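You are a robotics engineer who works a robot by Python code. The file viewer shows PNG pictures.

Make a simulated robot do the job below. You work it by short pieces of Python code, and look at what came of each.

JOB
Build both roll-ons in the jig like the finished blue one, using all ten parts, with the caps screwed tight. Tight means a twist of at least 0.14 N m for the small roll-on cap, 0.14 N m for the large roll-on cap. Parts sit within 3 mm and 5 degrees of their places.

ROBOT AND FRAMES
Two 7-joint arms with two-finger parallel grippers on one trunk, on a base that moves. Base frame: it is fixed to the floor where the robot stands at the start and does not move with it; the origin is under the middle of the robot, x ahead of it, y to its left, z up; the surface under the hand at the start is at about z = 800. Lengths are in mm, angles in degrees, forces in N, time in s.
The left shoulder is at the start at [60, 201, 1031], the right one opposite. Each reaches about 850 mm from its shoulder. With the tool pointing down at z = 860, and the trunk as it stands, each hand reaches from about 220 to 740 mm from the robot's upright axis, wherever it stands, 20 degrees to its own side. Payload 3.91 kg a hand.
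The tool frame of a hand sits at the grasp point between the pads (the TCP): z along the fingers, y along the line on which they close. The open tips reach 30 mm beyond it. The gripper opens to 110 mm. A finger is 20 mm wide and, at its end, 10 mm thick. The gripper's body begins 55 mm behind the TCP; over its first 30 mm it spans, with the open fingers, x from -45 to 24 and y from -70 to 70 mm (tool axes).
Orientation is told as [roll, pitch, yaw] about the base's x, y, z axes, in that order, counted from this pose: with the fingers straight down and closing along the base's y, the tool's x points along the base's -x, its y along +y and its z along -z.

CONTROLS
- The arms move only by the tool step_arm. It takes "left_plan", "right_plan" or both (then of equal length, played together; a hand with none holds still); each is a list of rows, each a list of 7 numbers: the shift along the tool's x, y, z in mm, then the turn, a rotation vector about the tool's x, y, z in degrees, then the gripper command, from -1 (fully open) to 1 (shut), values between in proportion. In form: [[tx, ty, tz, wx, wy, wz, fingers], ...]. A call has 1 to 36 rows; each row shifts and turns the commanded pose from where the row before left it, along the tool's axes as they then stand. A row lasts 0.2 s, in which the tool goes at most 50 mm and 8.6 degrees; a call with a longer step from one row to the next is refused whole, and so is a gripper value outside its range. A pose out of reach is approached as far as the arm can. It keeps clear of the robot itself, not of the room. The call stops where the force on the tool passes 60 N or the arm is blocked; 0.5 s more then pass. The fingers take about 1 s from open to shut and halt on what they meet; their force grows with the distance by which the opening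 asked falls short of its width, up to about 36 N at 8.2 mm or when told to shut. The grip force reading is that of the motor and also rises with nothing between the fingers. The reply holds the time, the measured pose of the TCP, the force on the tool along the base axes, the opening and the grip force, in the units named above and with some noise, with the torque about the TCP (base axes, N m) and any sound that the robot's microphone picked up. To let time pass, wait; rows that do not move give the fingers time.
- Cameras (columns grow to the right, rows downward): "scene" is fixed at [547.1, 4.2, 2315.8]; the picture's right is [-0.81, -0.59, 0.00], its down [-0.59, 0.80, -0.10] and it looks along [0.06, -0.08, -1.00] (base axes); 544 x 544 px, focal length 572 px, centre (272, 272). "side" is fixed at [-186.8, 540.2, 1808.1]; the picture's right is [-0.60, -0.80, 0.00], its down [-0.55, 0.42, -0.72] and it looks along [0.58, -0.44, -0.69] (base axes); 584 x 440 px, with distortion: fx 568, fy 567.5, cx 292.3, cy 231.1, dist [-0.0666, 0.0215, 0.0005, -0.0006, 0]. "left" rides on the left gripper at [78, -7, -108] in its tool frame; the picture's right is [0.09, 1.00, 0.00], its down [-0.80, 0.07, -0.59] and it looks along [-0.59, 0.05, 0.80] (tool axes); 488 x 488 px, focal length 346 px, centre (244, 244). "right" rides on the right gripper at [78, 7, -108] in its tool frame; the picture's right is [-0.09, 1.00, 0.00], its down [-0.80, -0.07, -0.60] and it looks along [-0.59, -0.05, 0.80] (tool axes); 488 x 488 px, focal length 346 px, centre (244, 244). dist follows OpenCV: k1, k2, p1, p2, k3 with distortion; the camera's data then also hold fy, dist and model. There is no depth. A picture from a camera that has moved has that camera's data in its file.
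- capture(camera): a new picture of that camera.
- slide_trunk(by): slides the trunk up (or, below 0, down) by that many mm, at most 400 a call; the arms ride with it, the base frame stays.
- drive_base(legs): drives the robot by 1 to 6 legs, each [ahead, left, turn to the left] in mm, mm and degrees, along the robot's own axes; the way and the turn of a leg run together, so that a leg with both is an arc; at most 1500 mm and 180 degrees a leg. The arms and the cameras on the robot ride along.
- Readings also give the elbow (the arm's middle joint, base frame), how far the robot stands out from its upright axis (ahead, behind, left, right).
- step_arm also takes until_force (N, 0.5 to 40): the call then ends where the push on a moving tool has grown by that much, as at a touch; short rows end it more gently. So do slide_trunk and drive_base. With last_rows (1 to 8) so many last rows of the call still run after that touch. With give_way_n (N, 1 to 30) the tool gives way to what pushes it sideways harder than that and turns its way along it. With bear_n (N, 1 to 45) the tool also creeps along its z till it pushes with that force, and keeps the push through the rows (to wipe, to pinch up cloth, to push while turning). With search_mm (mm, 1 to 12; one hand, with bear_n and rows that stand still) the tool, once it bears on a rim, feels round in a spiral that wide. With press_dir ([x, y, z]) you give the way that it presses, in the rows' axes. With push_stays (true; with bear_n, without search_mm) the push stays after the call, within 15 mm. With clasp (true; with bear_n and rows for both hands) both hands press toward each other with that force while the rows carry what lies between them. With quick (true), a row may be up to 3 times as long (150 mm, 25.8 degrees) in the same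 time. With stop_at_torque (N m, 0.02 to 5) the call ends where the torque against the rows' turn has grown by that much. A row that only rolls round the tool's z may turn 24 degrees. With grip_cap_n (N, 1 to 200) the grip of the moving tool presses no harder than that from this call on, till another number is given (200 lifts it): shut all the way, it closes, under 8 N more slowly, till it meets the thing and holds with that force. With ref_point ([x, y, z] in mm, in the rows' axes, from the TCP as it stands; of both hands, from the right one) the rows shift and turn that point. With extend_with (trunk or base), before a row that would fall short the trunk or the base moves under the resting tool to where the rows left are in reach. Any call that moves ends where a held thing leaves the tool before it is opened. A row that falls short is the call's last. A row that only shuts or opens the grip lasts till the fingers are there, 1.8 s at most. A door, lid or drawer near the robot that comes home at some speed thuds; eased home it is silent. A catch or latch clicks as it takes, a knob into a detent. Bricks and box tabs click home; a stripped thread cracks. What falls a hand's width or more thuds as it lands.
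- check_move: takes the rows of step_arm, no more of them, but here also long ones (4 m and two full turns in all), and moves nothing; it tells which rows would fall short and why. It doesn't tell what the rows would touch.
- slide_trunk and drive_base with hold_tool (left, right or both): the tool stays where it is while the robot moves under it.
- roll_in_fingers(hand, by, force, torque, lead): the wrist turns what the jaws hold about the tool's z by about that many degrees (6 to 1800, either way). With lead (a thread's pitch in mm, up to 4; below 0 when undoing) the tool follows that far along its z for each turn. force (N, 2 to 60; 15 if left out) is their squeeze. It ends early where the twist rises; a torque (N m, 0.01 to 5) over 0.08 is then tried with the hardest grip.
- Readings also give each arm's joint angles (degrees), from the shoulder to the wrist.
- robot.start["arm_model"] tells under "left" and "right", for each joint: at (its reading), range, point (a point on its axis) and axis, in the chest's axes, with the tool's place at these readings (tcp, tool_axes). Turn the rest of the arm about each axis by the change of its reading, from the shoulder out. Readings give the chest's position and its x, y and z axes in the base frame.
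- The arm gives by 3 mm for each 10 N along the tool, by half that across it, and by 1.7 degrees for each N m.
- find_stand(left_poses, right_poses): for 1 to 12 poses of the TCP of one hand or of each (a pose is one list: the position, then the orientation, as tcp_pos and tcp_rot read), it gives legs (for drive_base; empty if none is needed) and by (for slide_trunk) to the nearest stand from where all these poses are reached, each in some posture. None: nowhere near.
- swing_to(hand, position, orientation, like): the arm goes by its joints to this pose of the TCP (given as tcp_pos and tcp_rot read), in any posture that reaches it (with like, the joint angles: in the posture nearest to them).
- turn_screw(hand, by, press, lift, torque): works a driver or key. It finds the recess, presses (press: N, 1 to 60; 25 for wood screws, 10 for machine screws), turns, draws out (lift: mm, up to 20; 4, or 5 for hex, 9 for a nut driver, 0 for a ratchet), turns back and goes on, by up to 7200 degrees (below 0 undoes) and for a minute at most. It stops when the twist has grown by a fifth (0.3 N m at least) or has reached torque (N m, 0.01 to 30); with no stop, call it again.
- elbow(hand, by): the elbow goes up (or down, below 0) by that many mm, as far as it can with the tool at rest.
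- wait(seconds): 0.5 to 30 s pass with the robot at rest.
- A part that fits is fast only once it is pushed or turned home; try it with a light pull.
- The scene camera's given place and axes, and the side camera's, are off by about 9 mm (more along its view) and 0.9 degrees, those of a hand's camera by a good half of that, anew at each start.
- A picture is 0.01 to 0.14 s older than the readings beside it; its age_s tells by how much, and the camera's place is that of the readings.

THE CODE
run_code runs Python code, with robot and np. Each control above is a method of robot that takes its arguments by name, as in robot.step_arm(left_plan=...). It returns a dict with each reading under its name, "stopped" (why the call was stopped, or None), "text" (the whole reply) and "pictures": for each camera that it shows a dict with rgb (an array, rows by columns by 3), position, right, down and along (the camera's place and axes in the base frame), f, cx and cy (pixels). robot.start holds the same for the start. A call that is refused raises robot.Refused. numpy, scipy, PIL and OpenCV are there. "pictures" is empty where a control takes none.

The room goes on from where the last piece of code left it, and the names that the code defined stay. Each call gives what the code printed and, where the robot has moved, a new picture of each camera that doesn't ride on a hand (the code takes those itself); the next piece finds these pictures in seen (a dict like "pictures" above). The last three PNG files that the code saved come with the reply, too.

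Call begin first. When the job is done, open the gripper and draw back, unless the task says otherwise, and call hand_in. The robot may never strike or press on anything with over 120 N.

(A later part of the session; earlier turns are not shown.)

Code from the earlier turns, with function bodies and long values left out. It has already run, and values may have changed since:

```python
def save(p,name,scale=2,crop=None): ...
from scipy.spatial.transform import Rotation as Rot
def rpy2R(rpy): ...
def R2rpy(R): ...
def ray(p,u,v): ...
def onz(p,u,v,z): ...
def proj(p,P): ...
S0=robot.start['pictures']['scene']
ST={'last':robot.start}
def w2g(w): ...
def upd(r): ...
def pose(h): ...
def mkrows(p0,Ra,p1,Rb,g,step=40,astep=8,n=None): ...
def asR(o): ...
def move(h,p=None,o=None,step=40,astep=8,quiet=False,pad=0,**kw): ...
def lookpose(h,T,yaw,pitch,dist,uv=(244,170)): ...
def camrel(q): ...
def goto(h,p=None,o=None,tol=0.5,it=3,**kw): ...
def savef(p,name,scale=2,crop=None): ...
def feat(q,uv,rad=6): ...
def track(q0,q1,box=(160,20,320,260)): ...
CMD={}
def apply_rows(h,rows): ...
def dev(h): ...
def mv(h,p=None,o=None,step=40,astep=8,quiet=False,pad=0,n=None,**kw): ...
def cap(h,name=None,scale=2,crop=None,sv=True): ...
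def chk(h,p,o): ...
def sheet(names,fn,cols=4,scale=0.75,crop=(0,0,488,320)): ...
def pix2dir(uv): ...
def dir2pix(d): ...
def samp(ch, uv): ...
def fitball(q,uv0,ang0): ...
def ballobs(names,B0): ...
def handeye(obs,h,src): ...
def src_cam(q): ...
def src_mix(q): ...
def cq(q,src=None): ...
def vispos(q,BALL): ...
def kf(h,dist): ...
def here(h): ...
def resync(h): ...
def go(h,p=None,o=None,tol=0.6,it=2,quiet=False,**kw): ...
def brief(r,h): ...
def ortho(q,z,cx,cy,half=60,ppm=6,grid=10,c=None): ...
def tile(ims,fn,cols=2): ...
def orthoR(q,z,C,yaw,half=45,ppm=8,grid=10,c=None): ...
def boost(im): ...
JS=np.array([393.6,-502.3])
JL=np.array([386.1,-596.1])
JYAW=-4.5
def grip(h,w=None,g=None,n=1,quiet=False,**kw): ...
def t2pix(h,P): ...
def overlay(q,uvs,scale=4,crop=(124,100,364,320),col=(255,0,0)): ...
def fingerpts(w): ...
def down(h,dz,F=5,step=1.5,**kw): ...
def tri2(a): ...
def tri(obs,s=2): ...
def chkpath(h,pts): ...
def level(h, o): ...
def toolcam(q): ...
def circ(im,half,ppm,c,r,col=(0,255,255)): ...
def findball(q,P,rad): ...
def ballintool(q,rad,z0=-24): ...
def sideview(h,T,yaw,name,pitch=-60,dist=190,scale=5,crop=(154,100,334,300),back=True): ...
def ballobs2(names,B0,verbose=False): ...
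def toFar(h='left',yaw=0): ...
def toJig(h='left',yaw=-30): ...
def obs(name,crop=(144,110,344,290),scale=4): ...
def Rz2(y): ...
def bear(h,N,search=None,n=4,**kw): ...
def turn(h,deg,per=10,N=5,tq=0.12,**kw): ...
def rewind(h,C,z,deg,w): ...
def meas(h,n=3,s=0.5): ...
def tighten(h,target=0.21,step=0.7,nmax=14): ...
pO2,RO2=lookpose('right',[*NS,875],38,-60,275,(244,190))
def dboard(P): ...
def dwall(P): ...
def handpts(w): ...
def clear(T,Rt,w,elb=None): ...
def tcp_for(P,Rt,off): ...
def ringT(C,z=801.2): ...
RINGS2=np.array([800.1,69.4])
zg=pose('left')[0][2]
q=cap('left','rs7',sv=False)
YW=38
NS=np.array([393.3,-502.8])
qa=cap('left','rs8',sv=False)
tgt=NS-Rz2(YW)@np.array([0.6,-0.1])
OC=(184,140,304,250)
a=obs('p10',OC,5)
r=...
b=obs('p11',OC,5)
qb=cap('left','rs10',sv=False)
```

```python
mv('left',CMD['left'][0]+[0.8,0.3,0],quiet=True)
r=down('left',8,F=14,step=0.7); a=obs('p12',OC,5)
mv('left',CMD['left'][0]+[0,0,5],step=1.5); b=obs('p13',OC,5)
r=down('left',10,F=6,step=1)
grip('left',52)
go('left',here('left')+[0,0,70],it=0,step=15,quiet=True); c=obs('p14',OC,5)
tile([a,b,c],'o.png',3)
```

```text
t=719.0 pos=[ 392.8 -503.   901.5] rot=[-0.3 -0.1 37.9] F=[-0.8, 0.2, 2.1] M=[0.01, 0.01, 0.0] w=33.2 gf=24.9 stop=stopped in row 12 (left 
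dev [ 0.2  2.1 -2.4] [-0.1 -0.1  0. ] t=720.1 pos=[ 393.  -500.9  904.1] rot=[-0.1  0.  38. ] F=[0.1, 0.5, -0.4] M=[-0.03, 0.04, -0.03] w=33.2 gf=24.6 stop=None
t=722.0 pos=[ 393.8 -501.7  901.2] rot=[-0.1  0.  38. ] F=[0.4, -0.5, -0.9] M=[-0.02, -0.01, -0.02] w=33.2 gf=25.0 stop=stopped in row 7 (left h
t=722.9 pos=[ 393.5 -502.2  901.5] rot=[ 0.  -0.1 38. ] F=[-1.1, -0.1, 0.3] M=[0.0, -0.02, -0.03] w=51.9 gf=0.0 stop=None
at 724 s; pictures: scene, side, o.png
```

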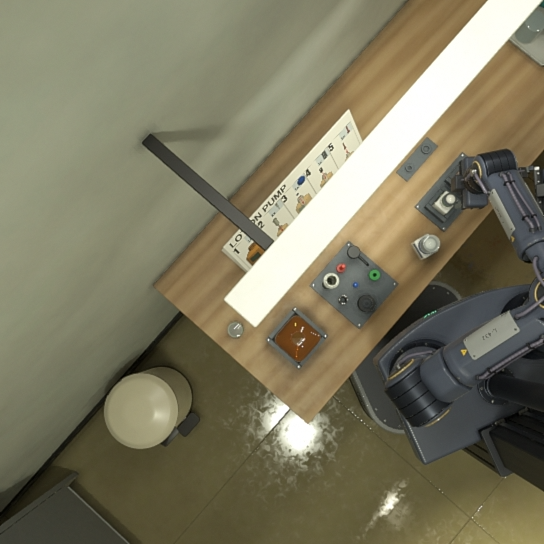

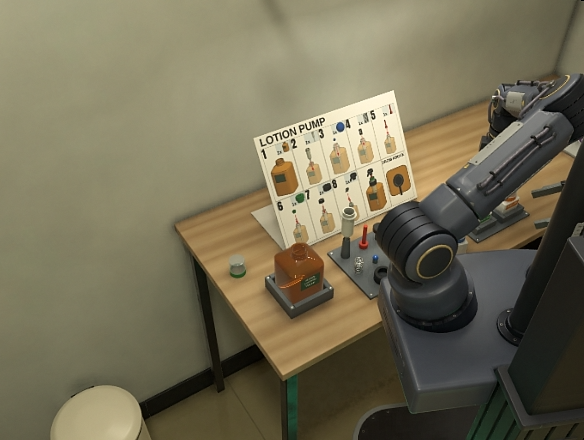

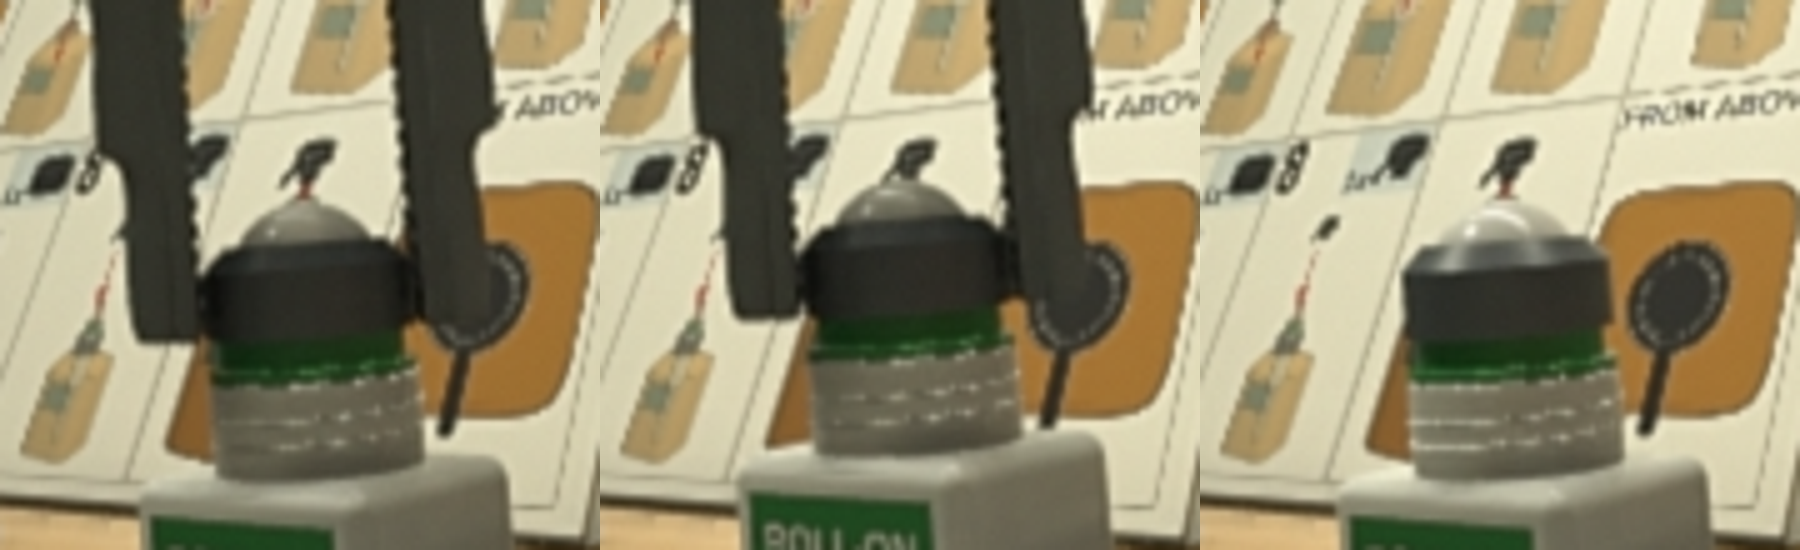

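```python
go('left',[420,-490,1020],[0,0,-20],it=0,quiet=True); print(ST['last']['left_elbow'])
toFar()
CAPS2=np.array([636.2,90.8])
grip('left',56,quiet=True)
go('left',[*CAPS2,940],[0,0,-20],it=0,quiet=True); level('left',[0,0,-20])
go('left',[*CAPS2,890],it=2,step=15); qa=cap('left','cp4',sv=False); print(ST['last']['left_elbow'])
tile([circ(orthoR(qa,z,CAPS2,0,28,9,5),28,9,[0,0],rr) for z,rr in ((800.3,19.5),(843,18.9))],'o.png')
```

```text
[228.5, -281.7, 1367.0]
[266.0, -286.2, 1366.4] [247.2, -160.4, 1446.3] [306.0, -34.2, 1459.8] [428.0, -31.0, 1410.8] 
est [636.6  89.9 889.5] t=736.9 pos=[636.9  89.2 889.2] rot=[  0.1   0.4 -20.1] F=[0.2, -1.0, -0.4] M=[0.01, 0.03, -0.01] w=55.9 gf=0.0 stop=None
[493.2, -14.9, 1350.9]
at 737 s; pictures: scene, side, o.png
```

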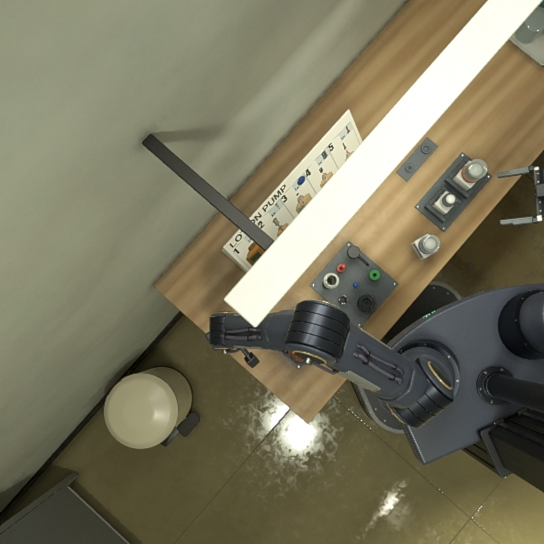

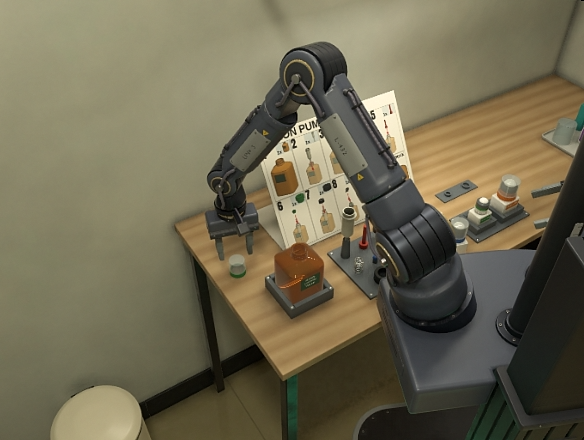

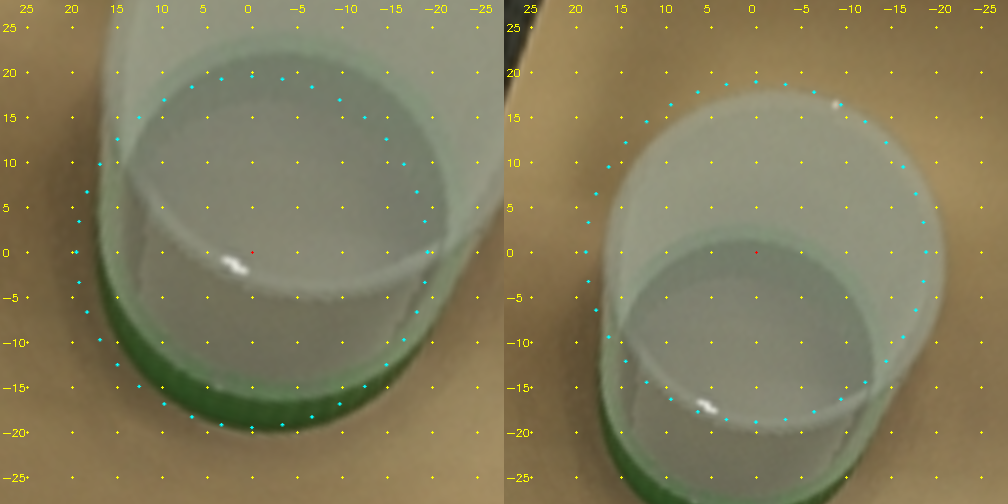

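```python
CAPS2=np.array([635.5,89.2])
level('left',[0,0,-20])
go('left',[*CAPS2,847],it=4,tol=0.45,step=10)
grip('left',g=1,grip_cap_n=25); zg=pose('left')[0][2]
go('left',here('left')+[0,0,40],step=10,it=0)
q=cap('left','cp5',sv=False)
tile([circ(orthoR(q,z-zg,[0,0],0,26,10,5,c=toolcam(q)),26,10,[0,0],rr) for z,rr in ((800.3,19.5),(811,19.5),(842.5,18.9))],'o.png',3)
```

```text
est [635.3  90.3 847.3] t=740.5 pos=[635.1  91.  847.5] rot=[ -0.2  -0.1 -20.3] F=[0.0, 1.3, -0.6] M=[0.0, 0.0, 0.03] w=55.9 gf=0.0 stop=None
t=741.7 pos=[635.2  90.5 847.7] rot=[ -0.3  -0.3 -20.2] F=[-1.1, -0.8, 0.8] M=[-0.01, 0.03, -0.01] w=37.7 gf=24.1 stop=None
est [634.7  89.8 886.7] t=742.9 pos=[634.6  89.7 886.6] rot=[ -0.3  -0.3 -20.2] F=[0.0, -0.1, -0.3] M=[0.03, 0.01, 0.0] w=37.6 gf=23.8 stop=None
at 743 s; pictures: scene, side, o.png
```

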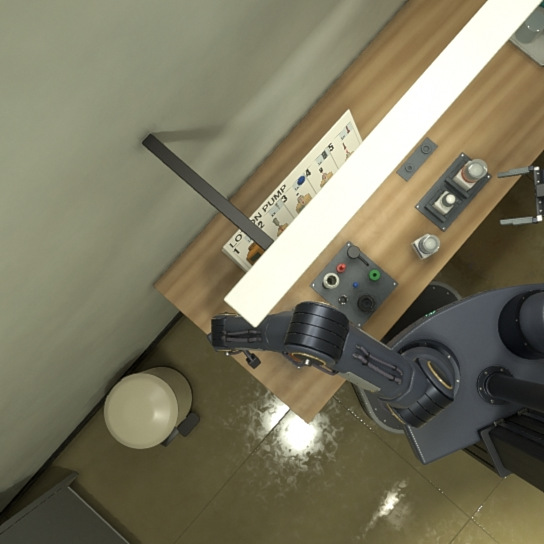

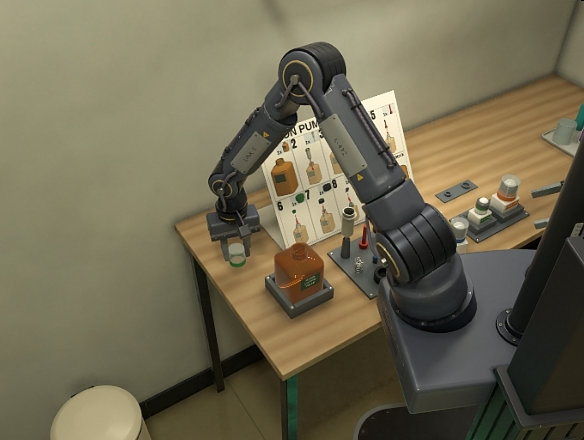

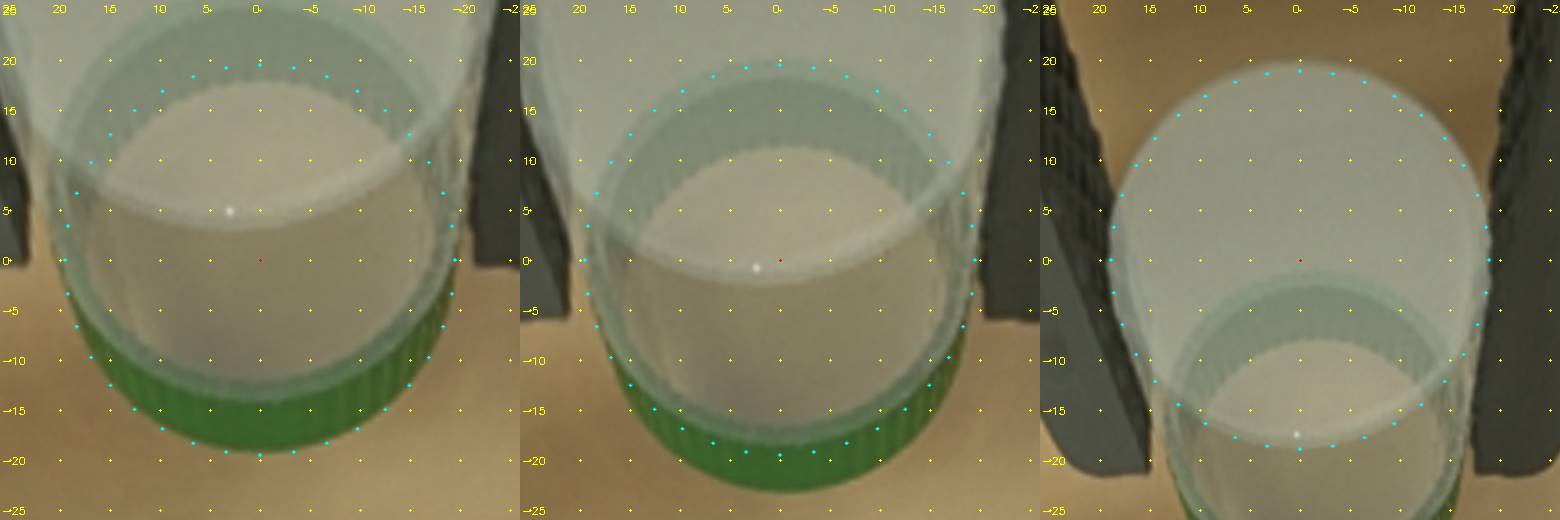

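```python
go('left',[630,95,1010],[0,0,-10],it=0,quiet=True,step=30)
toJig(yaw=10)
YW=60; print(chk('left',[*NS,980],[0,0,YW]))
go('left',[*(NS+Rz2(YW)@np.array([30,0])),985],[0,0,YW],step=25,it=0,quiet=True); level('left',[0,0,YW])
qa=cap('left','cp6',sv=False)
tgt=NS-Rz2(YW)@np.array([0.4,0])
go('left',[*tgt,965],it=0,step=15,quiet=True)
go('left',[*tgt,935],it=4,tol=0.45,step=8)
print([l for l in ST['last']['text'].split('\n') if 'allow' in l],ST['last']['left_joint angles'],ST['last']['left_elbow'])
qb=cap('left','cp7',sv=False)
OC=(184,150,304,280)
tile([circ(orthoR(qa,886,NS,0,25,11,5),25,11,[0,0],12.4),overlay(qb,[],3.5,(164,100,324,280)),obs('p15',OC,5)],'o.png',3)
```

```text
every row is in reach
est [ 393.4 -503.1  935.1] t=756.7 pos=[ 393.6 -503.1  935.1] rot=[-0.3  0.4 60.2] F=[0.4, -0.6, -1.6] M=[-0.03, -0.01, -0.04] w=37.6 gf=23.8 stop=None
["left joints allow a turn about the tool's z of: [340.0, -80.0]"] [-74.0, 78.7, -56.5, 85.5, 50.8, 58.9, 98.7] [185.2, -329.7, 1298.7]
at 757 s; pictures: scene, side, o.png
```

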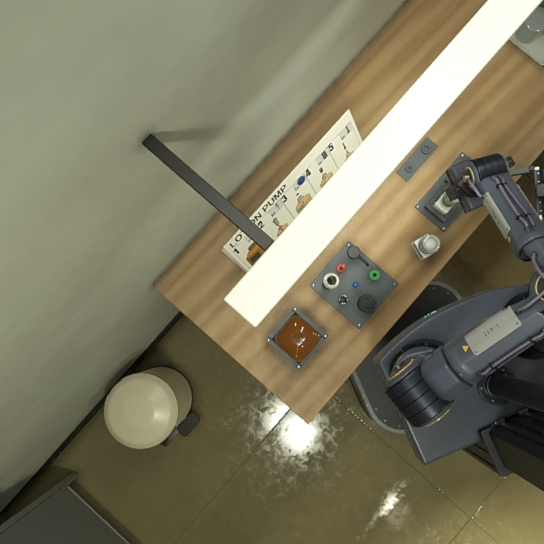

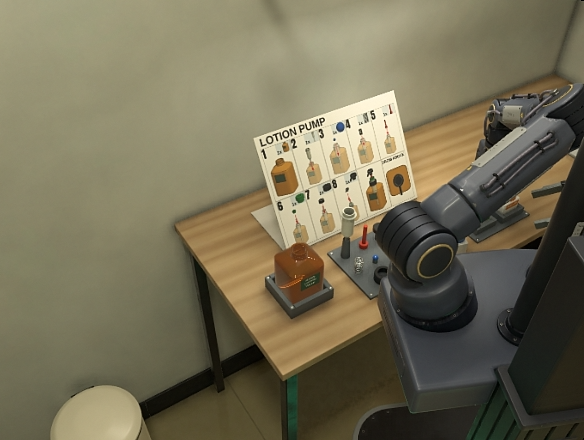

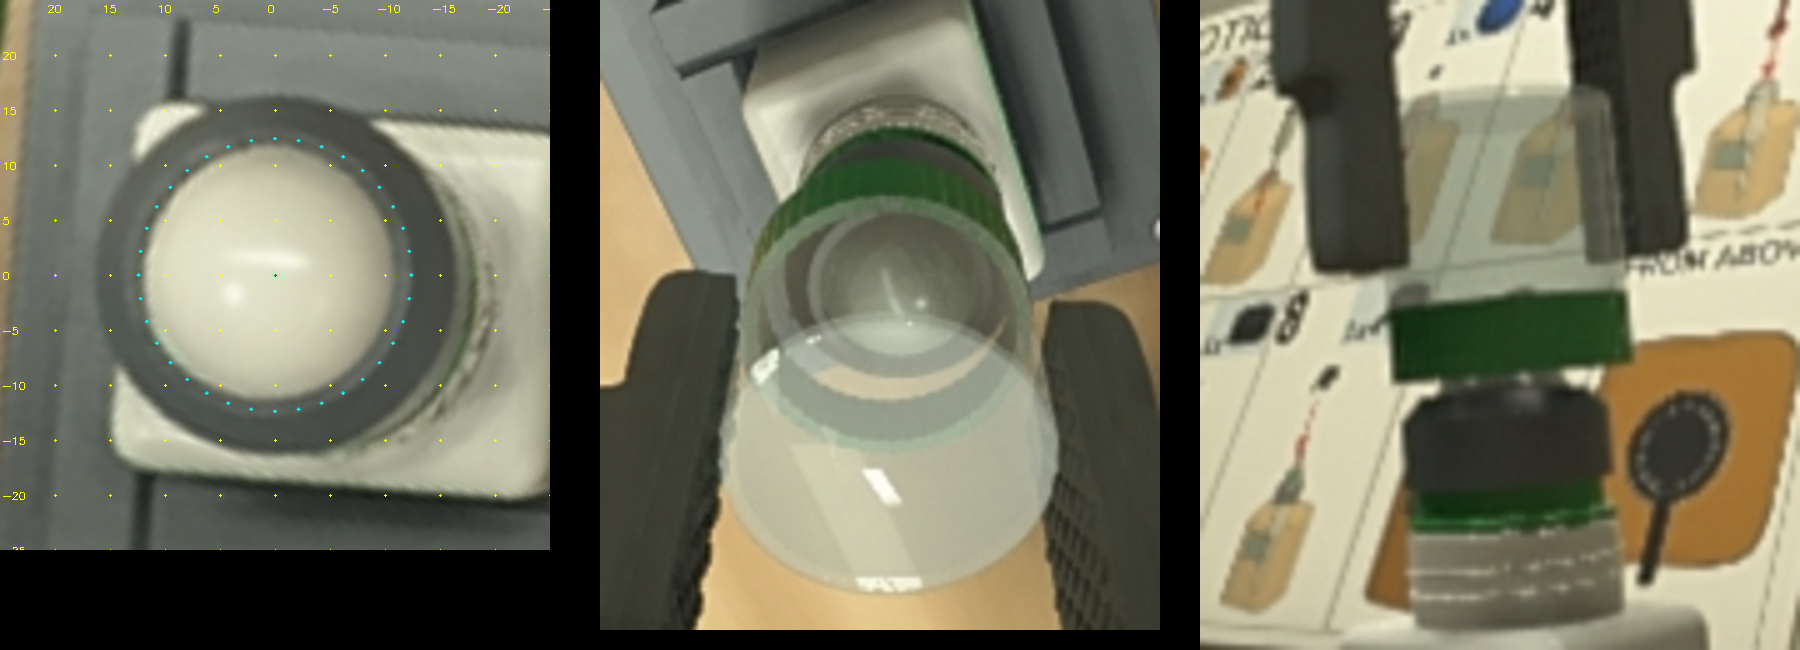

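```python
mv('left',CMD['left'][0]+[-0.9,1.2,-3],[0,0,60],n=3)
a=obs('p16',OC,5)
r=down('left',30,F=4,step=1)
b=obs('p17',OC,5)
tile([a,b],'o.png',2)
```

```text
dev [-5.2 -0.3  2.3] [-0.4 -0.1  0.2] t=757.6 pos=[ 391.7 -503.5  931.1] rot=[-0.3  0.3 60.2] F=[-0.1, -0.2, -0.6] M=[-0.03, 0.01, 0.01] w=37.6 gf=23.5 stop=None
t=759.3 pos=[ 394.2 -501.9  929.1] rot=[-0.3  0.3 60.3] F=[0.2, 0.3, -1.1] M=[0.0, 0.0, -0.03] w=37.6 gf=23.4 stop=stopped in row 6 (left h
at 759 s; pictures: scene, side, o.png
```

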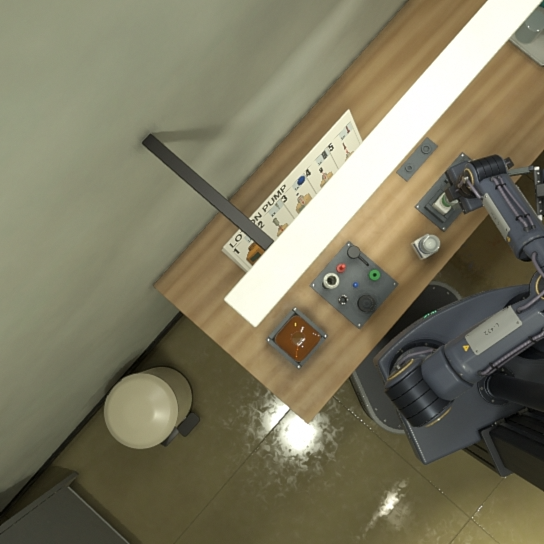

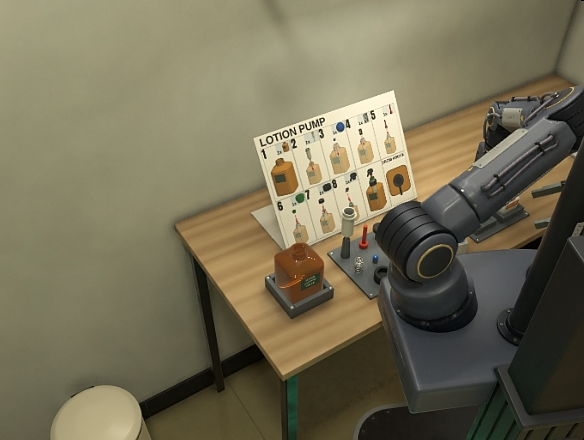

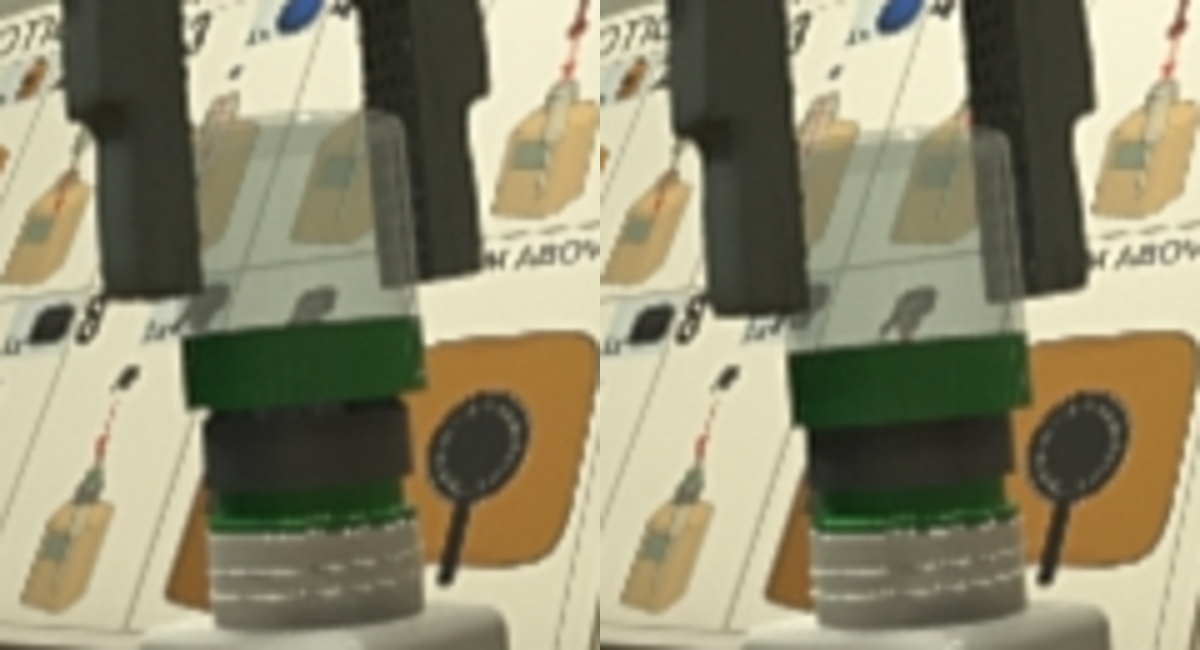

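```python
mv('left',CMD['left'][0]+[-0.9,0,1.5])
r=bear('left',7,2.5)
tile([obs('p18',OC,5)],'o.png',1)
```

```text
dev [-0.4 -0.6 -0.9] [-0.4 -0.2  0.2] t=759.7 pos=[ 392.9 -502.5  929.7] rot=[-0.4  0.2 60.2] F=[0.7, 0.4, 0.6] M=[0.02, -0.07, 0.0] w=37.6 gf=23.8 stop=None
t=767.3 pos=[ 392.3 -500.4  905.7] rot=[-0.7  0.2 60.4] F=[1.3, -0.1, 1.1] M=[0.03, -0.04, 0.01] w=37.8 gf=23.8 stop=stopped in row 4 (left hand): it sank and bears again, or is held from two sides; the commanded pose is now the measured one the left tool went since the first touch: [-0.9, 2.3, -22.7] stopped in row 4 (left hand): it sank and bears again, or is held from two sides; the commanded pose is now the measured one
at 767 s; pictures: scene, side, o.png
```

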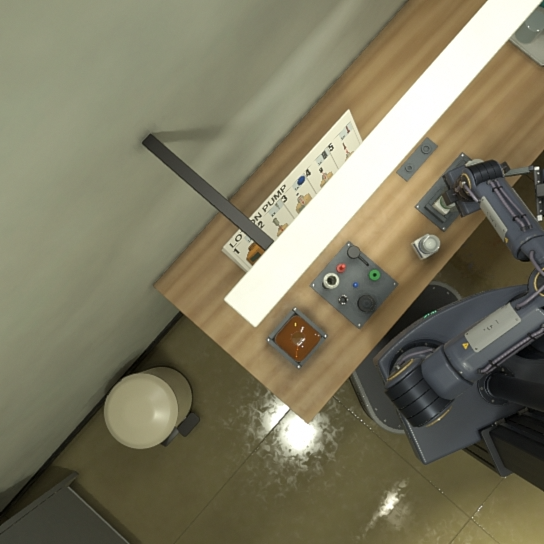

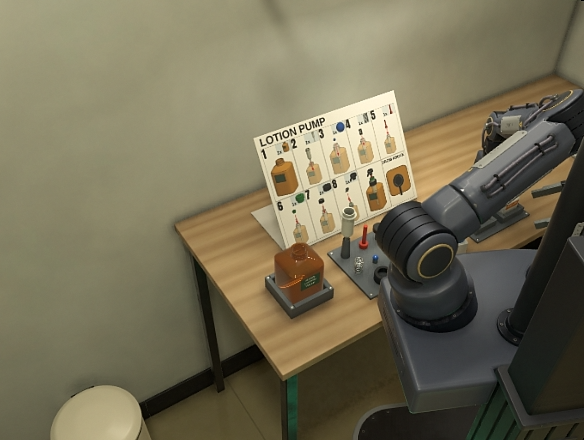

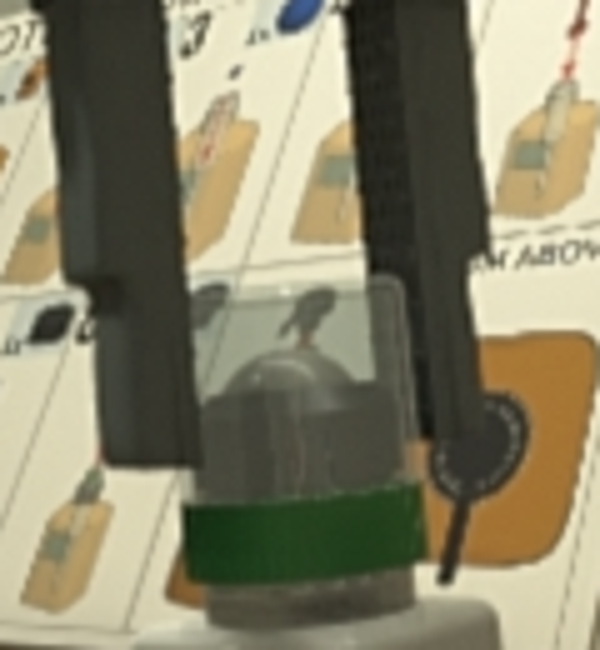

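```python
mv('left',[393.1,-502.4,906],[0,0,60.3],n=3)
for i in range(3):
    r=turn('left',50,per=8,N=5)
    if r['stopped']: break
tile([obs('p19',OC,5)],'o.png',1)
```

```text
dev [-0.9  0.3 -1. ] [ 0.1 -0.   0.1] t=768.6 pos=[ 392.2 -502.1  905. ] rot=[ 0.  -0.1 60.4] F=[-0.5, 0.9, -0.5] M=[0.11, -0.06, 0.01] w=37.8 gf=24.2 stop=None
t=770.5 pos=[ 392.5 -502.4  904.5] rot=[ 0.2 -0.1 10.2] F=[0.5, 1.6, 4.7] M=[0.13, 0.01, 0.02] w=37.7 gf=23.9 stop=None
t=772.3 pos=[ 394.3 -503.1  903.4] rot=[  0.3   0.3 -39.5] F=[0.3, 1.8, 3.8] M=[0.09, -0.06, 0.03] w=37.7 gf=24.0 stop=None
t=774.1 pos=[ 394.5 -503.1  902.9] rot=[ -0.1   0.1 -89.4] F=[0.1, 3.0, 3.7] M=[0.09, -0.09, 0.05] w=37.7 gf=24.2 stop=None
at 774 s; pictures: scene, side, o.png
```

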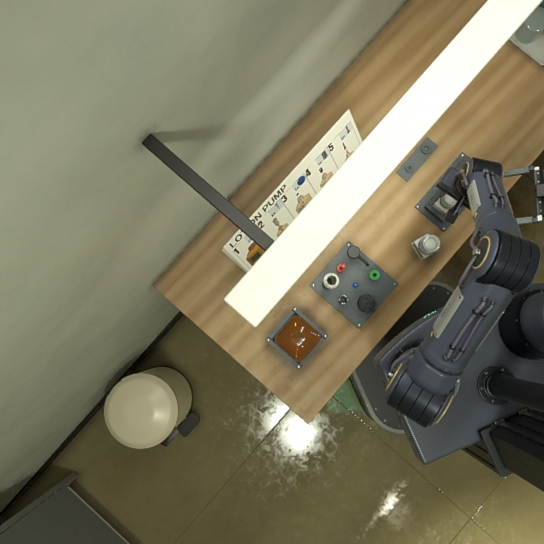

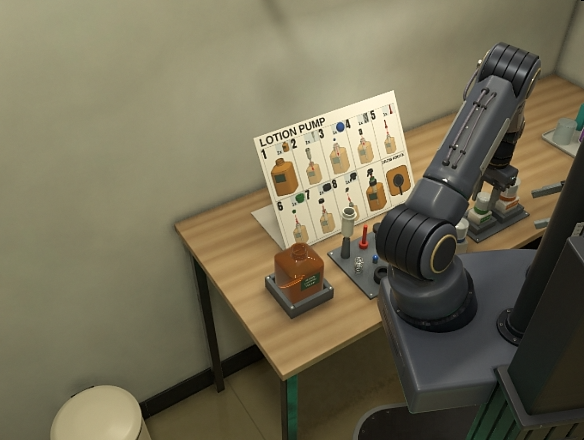

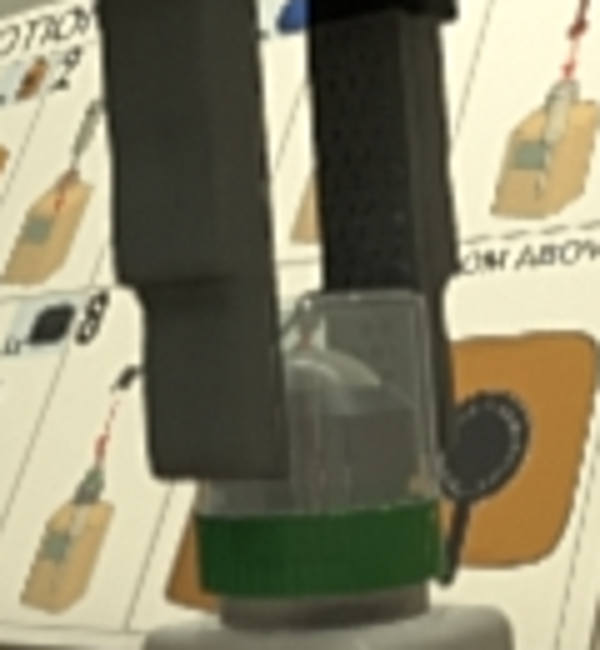

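```python
mv('left',CMD['left'][0]+[-0.6,1.0,0],[0,0,-89.4],quiet=True)
for i in range(3):
    r=turn('left',45,per=7.5,N=4)
    if r['stopped']: break
print([l for l in r['text'].split('\n') if 'allow' in l],r['left_joint angles'],r['left_elbow'])
tile([obs('p20',OC,5)],'o.png',1)
```

```text
t=776.6 pos=[ 393.4 -503.1  902.4] rot=[   0.3   -0.1 -134.6] F=[2.1, 0.7, 3.3] M=[0.04, -0.11, 0.05] w=37.7 gf=23.2 stop=None
t=778.1 pos=[ 391.7 -503.4  902.9] rot=[   0.1    0.2 -179.4] F=[2.0, -0.3, 3.8] M=[0.08, -0.06, -0.03] w=37.7 gf=24.1 stop=None
t=779.8 pos=[ 391.3 -503.3  902.5] rot=[ -0.1   0.4 135.3] F=[1.5, -0.5, 2.8] M=[0.06, -0.08, 0.03] w=37.7 gf=23.4 stop=None
["left joints allow a turn about the tool's z of: [60.0, -360.0]"] [-32.9, 65.6, 10.2, 85.5, -35.1, 47.8, -128.7] [410.6, -268.0, 1316.4]
at 780 s; pictures: scene, side, o.png
```

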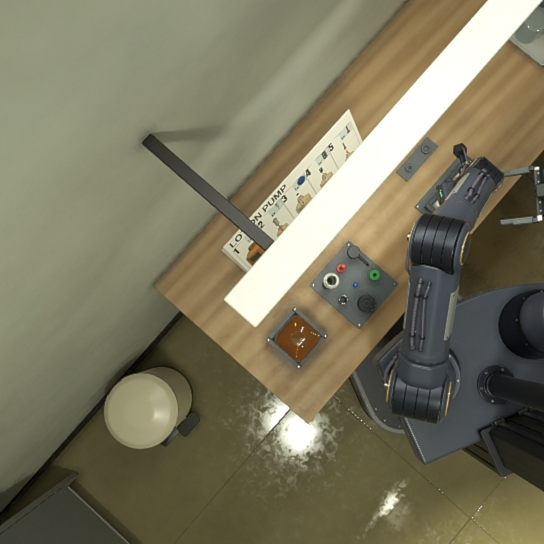

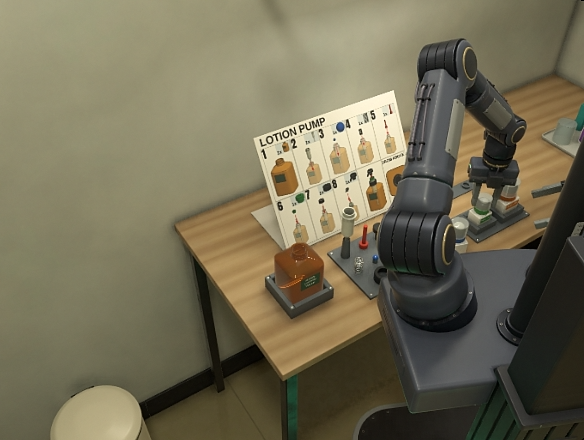

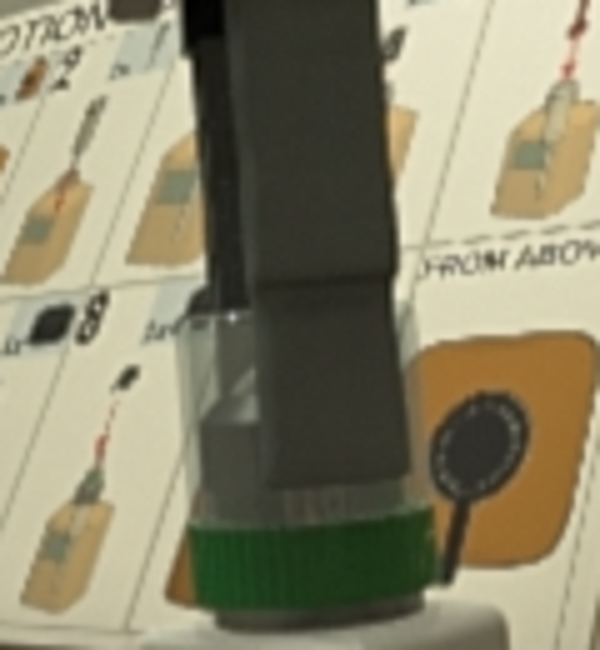

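```python
rewind('left',[393.0,-502.7],902.5,285,52)
grip('left',g=1,grip_cap_n=25)
tot=285
for deg,per in ((45,5),(45,5),(45,5),(36,4),(24,3),(18,2),(18,2),(18,2),(18,2)):
    y0=pose('left')[1]
    r=turn('left',deg,per=per,N=3.5,tq=0.12)
    tot+=Rot.from_matrix(y0.T@pose('left')[1]).as_rotvec(degrees=True)[2]
    if r['stopped']: break
print(tot,[l for l in r['text'].split('\n') if 'allow' in l])
tile([obs('p21',OC,5)],'o.png',1)
```

```text
est [ 393.2 -502.5  902.7] t=791.5 pos=[ 393.4 -502.3  902.9] rot=[ 0.   0.3 60.2] F=[0.7, 0.3, 0.3] M=[0.01, -0.02, -0.04] w=52.7 gf=0.2 stop=None
t=793.7 pos=[ 393.1 -502.5  902.7] rot=[-0.1  0.  59.8] F=[-0.7, 1.0, 0.6] M=[0.14, 0.03, 0.01] w=37.8 gf=20.0 stop=None
t=795.9 pos=[ 393.5 -502.4  901.4] rot=[ 0.3 -0.1 14.9] F=[-0.9, 1.9, 2.9] M=[0.1, -0.01, 0.01] w=37.8 gf=20.3 stop=None
t=798.1 pos=[ 392.5 -501.8  901.1] rot=[  0.    0.2 -29.9] F=[0.7, 2.4, 2.8] M=[0.18, -0.09, 0.01] w=37.8 gf=20.2 stop=None
t=800.3 pos=[ 392.5 -501.9  900.7] rot=[  0.1   0.2 -75.1] F=[1.2, 4.3, 2.0] M=[0.21, -0.09, 0.03] w=37.8 gf=20.1 stop=None
t=802.6 pos=[ 392.9 -502.1  900.5] rot=[  -0.2    0.1 -111.2] F=[2.2, 3.8, 1.6] M=[0.23, -0.12, -0.01] w=37.8 gf=19.8 stop=None
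t=804.5 pos=[ 392.6 -502.1  900.1] rot=[   0.     0.1 -134.8] F=[2.0, 3.8, 4.8] M=[0.25, -0.14, 0.0] w=37.8 gf=19.9 stop=None
t=806.7 pos=[ 392.9 -502.4  900. ] rot=[  -0.1   -0.1 -153.2] F=[3.0, 3.0, 2.3] M=[0.16, -0.16, 0.0] w=37.8 gf=20.3 stop=None
t=808.8 pos=[ 394.1 -502.9  899. ] rot=[  -0.4    0.  -170.8] F=[0.7, 2.1, 2.7] M=[0.13, -0.05, 0.09] w=37.8 gf=20.4 stop=None
t=811.9 pos=[ 394.1 -502.9  899. ] rot=[ -0.3   0.1 175.1] F=[1.2, 0.8, 0.0] M=[0.12, -0.03, 0.05] w=37.8 gf=20.7 stop=stopped in row 8 (left hand): the torque grew by the amount asked; the commanded pose is now the measured one
529.6988467523163 ["left joints allow a turn about the tool's z of: [100.0, -320.0]"]
at 812 s; pictures: scene, side, o.png
```

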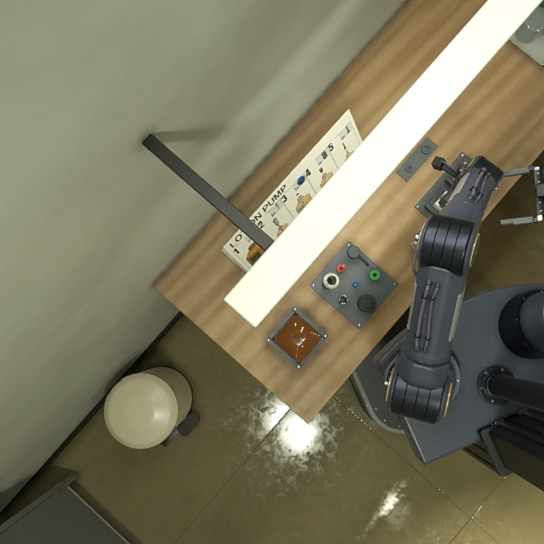

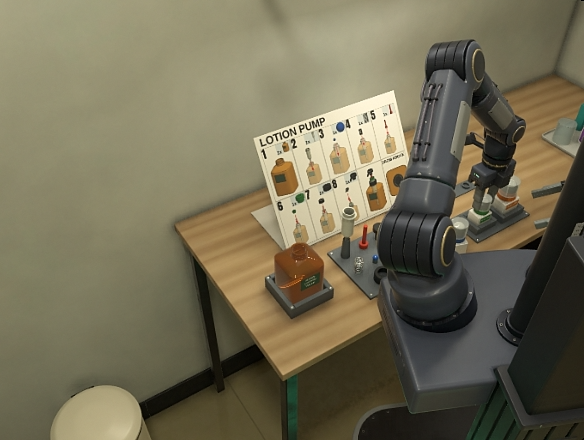

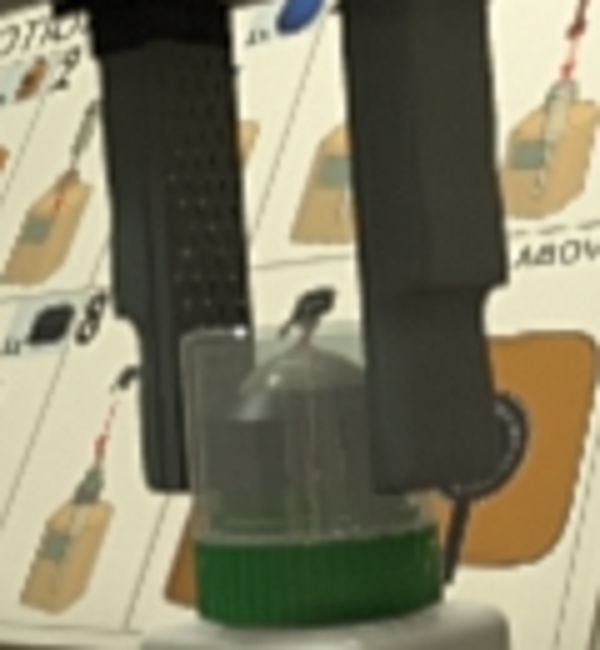

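```python
print(meas('left',3))
tighten('left',target=0.225,step=1.0,nmax=15)
print(meas('left',6))
```

```text
(array([ 0.04, -0.01,  0.02]), array([0.02, 0.02, 0.03]), array([0.1 , 1.07, 0.13]), np.float64(175.1))
0 now 0.15 M [-0.02  0.08  0.12] sd 0.019 F [-0.7   0.67  1.67] yaw 174.2 []
1 now 0.22 M [ 0.02 -0.03  0.22] sd 0.022 F [0.53 1.1  2.23] yaw 173.6 []
2 now 0.21 M [-0.03  0.08  0.17] sd 0.025 F [-1.57  0.27  2.2 ] yaw 172.4 []
3 now 0.23 M [ 0.05 -0.01  0.22] sd 0.012 F [0.2  1.   2.37] yaw 171.4 []
4 now 0.26 M [0.12 0.03 0.25] sd 0.024 F [0.17 1.87 0.9 ] yaw 170.33 []
(array([0.13, 0.02, 0.24]), array([0.02, 0.02, 0.02]), array([ 0.05,  1.37, -0.2 ]), np.float64(170.29999999999998))
at 826 s; pictures: scene, side
```

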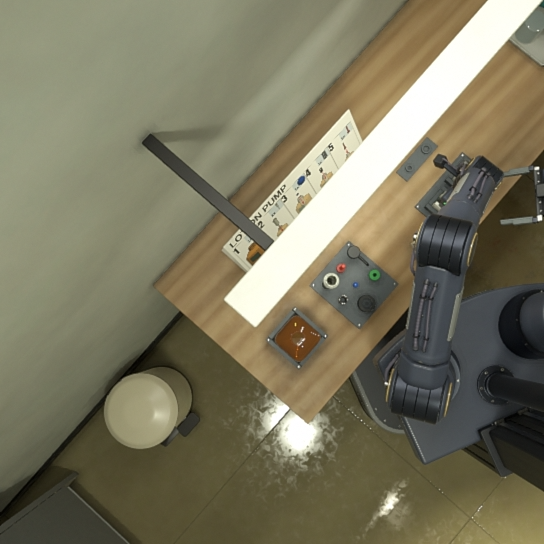

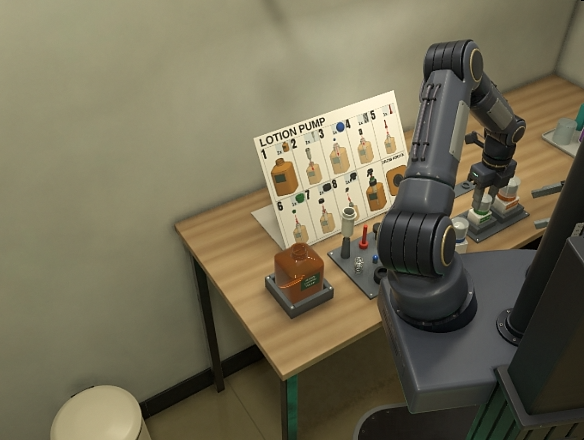

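```python
grip('left',56); resync('left')
go('left',here('left')+[0,0,85],it=0,step=15,quiet=True)
y=R2rpy(CMD['left'][1])[2]
go('left',[400,-530,1000],[0,0,y+95],it=0,quiet=True)
go('left',[405,-548,1010],[0,0,JYAW],it=0,quiet=True); grip('left',110,quiet=True); level('left',[0,0,JYAW])
qa=cap('left','z1',2)
a=obs('z2',(114,100,394,290),4)
tile([a],'o1.png',1)
tile([orthoR(qa,848,JS,JYAW,45,7,10),orthoR(qa,856,JL,JYAW,45,7,10)],'o.png',2)
```

```text
t=827.0 pos=[ 394.3 -503.4  900.8] rot=[ -0.1  -0.2 170. ] F=[-1.3, 0.5, 0.2] M=[-0.01, -0.02, 0.0] w=55.5 gf=0.2 stop=None
at 836 s; pictures: scene, side, z1.png, o1.png, o.png
```

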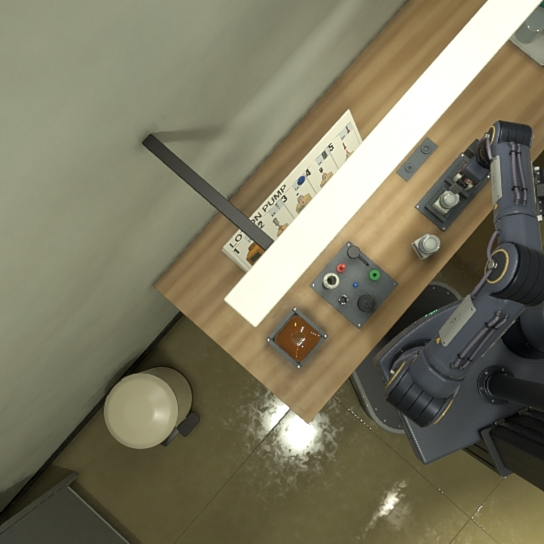

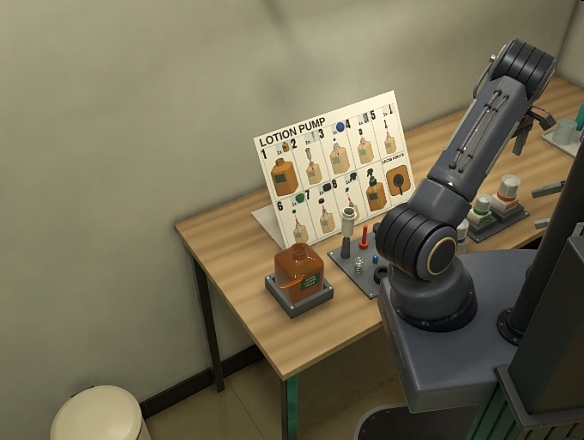

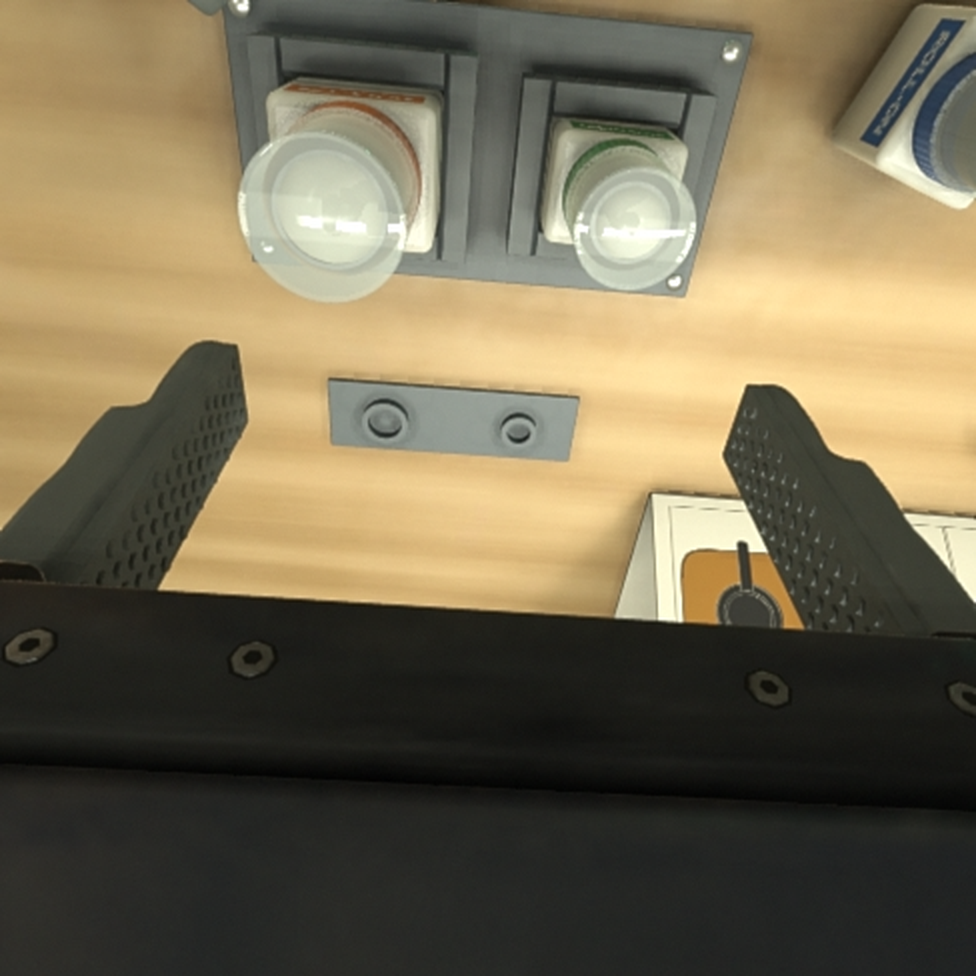

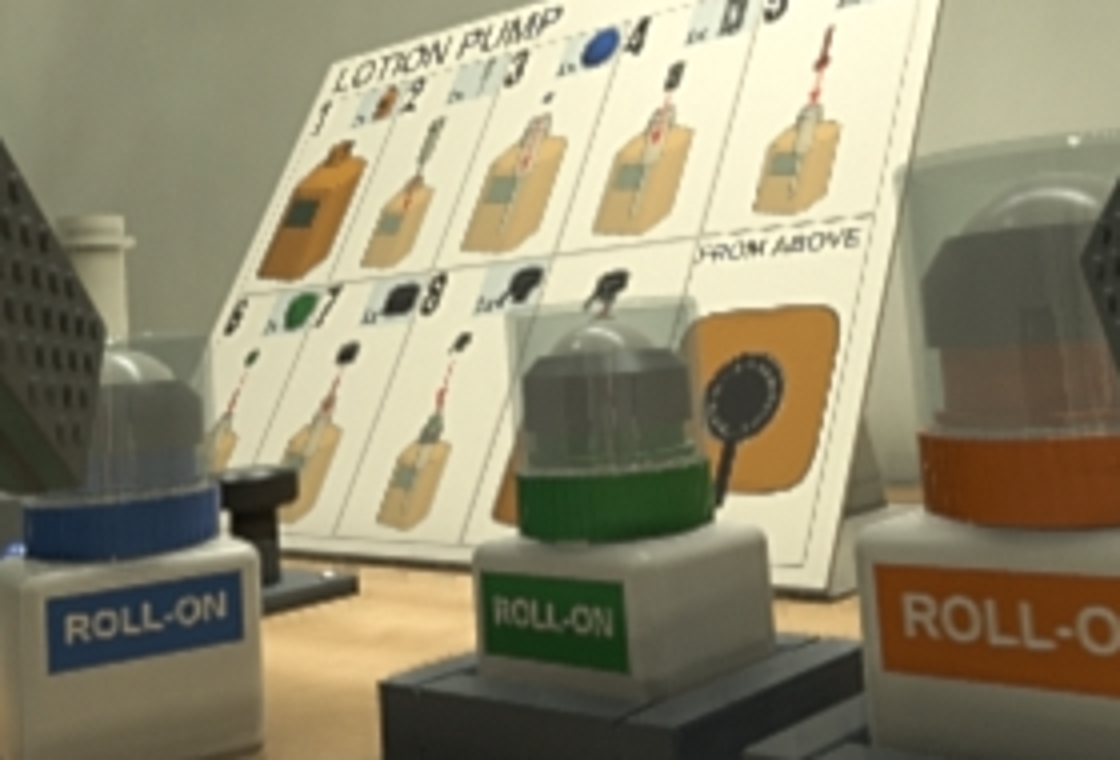

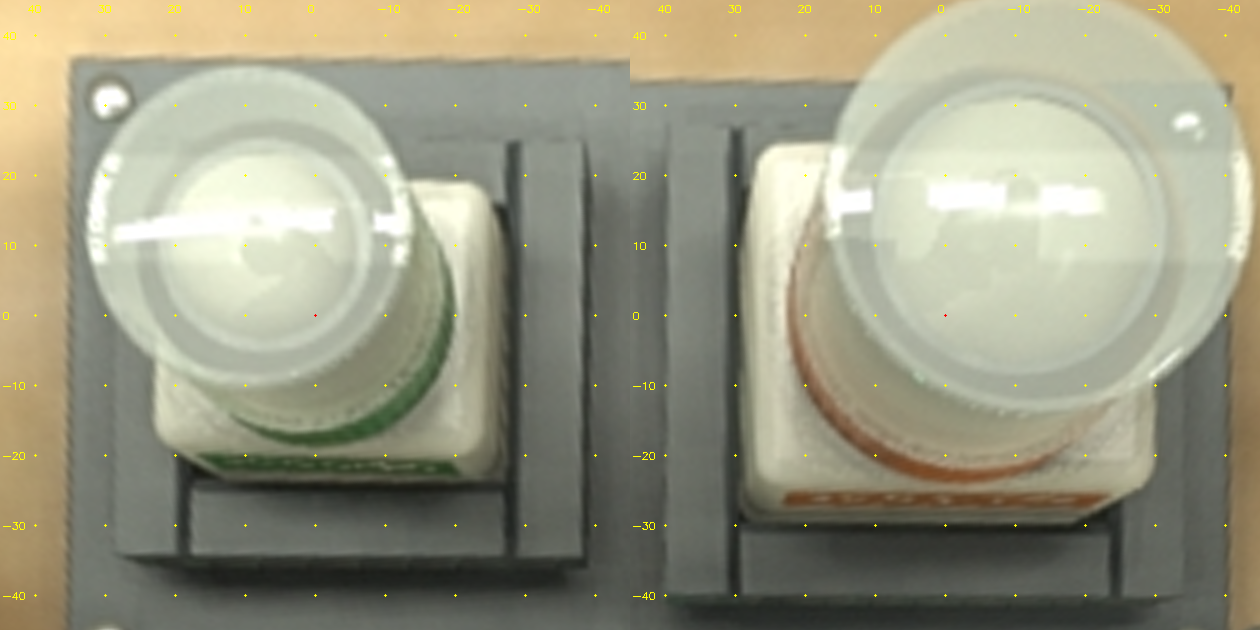

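```python
for p,y in (([440,-480,1040],-5),([470,-260,1050],-10),([520,-20,1050],0),([450,280,1070],20)):
    r=go('left',p,[0,0,y],it=0,quiet=True); print(ST['last']['left_elbow'],r['stopped'])
r=go('right',[235,-630,915],RO2,it=0,quiet=True,step=20)
print(chkpath('right',[([200,-720,980],[0,-40,25]),([170,-780,1060],[0,0,-20])]))
go('right',[200,-720,980],[0,-40,25],it=0,quiet=True)
go('right',[170,-780,1060],[0,0,-20],it=0)
upd(robot.wait(seconds=2))
s1=robot.capture(camera='scene')['pictures']['scene']
tile([overlay(x,[],2.4,(150,110,510,420)) for x in (S0,s1)],'o.png')
print(ST['last']['left_grip_width'],ST['last']['right_grip_width'])
```

```text
[293.2, -244.4, 1394.3] None
[306.2, -87.3, 1456.4] None
[291.6, 85.6, 1435.1] None
[160.7, 187.9, 1353.6] None
(5, 'every row is in reach')
est [ 174.1 -777.3 1062.6] t=848.3 pos=[ 174.5 -777.1 1062.8] rot=[ -0.3   0.2 -19.7] F=[0.9, -1.0, -0.2] M=[0.02, -0.02, 0.01] w=109.6 gf=0.1 stop=None
109.5 109.6
at 850 s; pictures: scene, side, o.png
```

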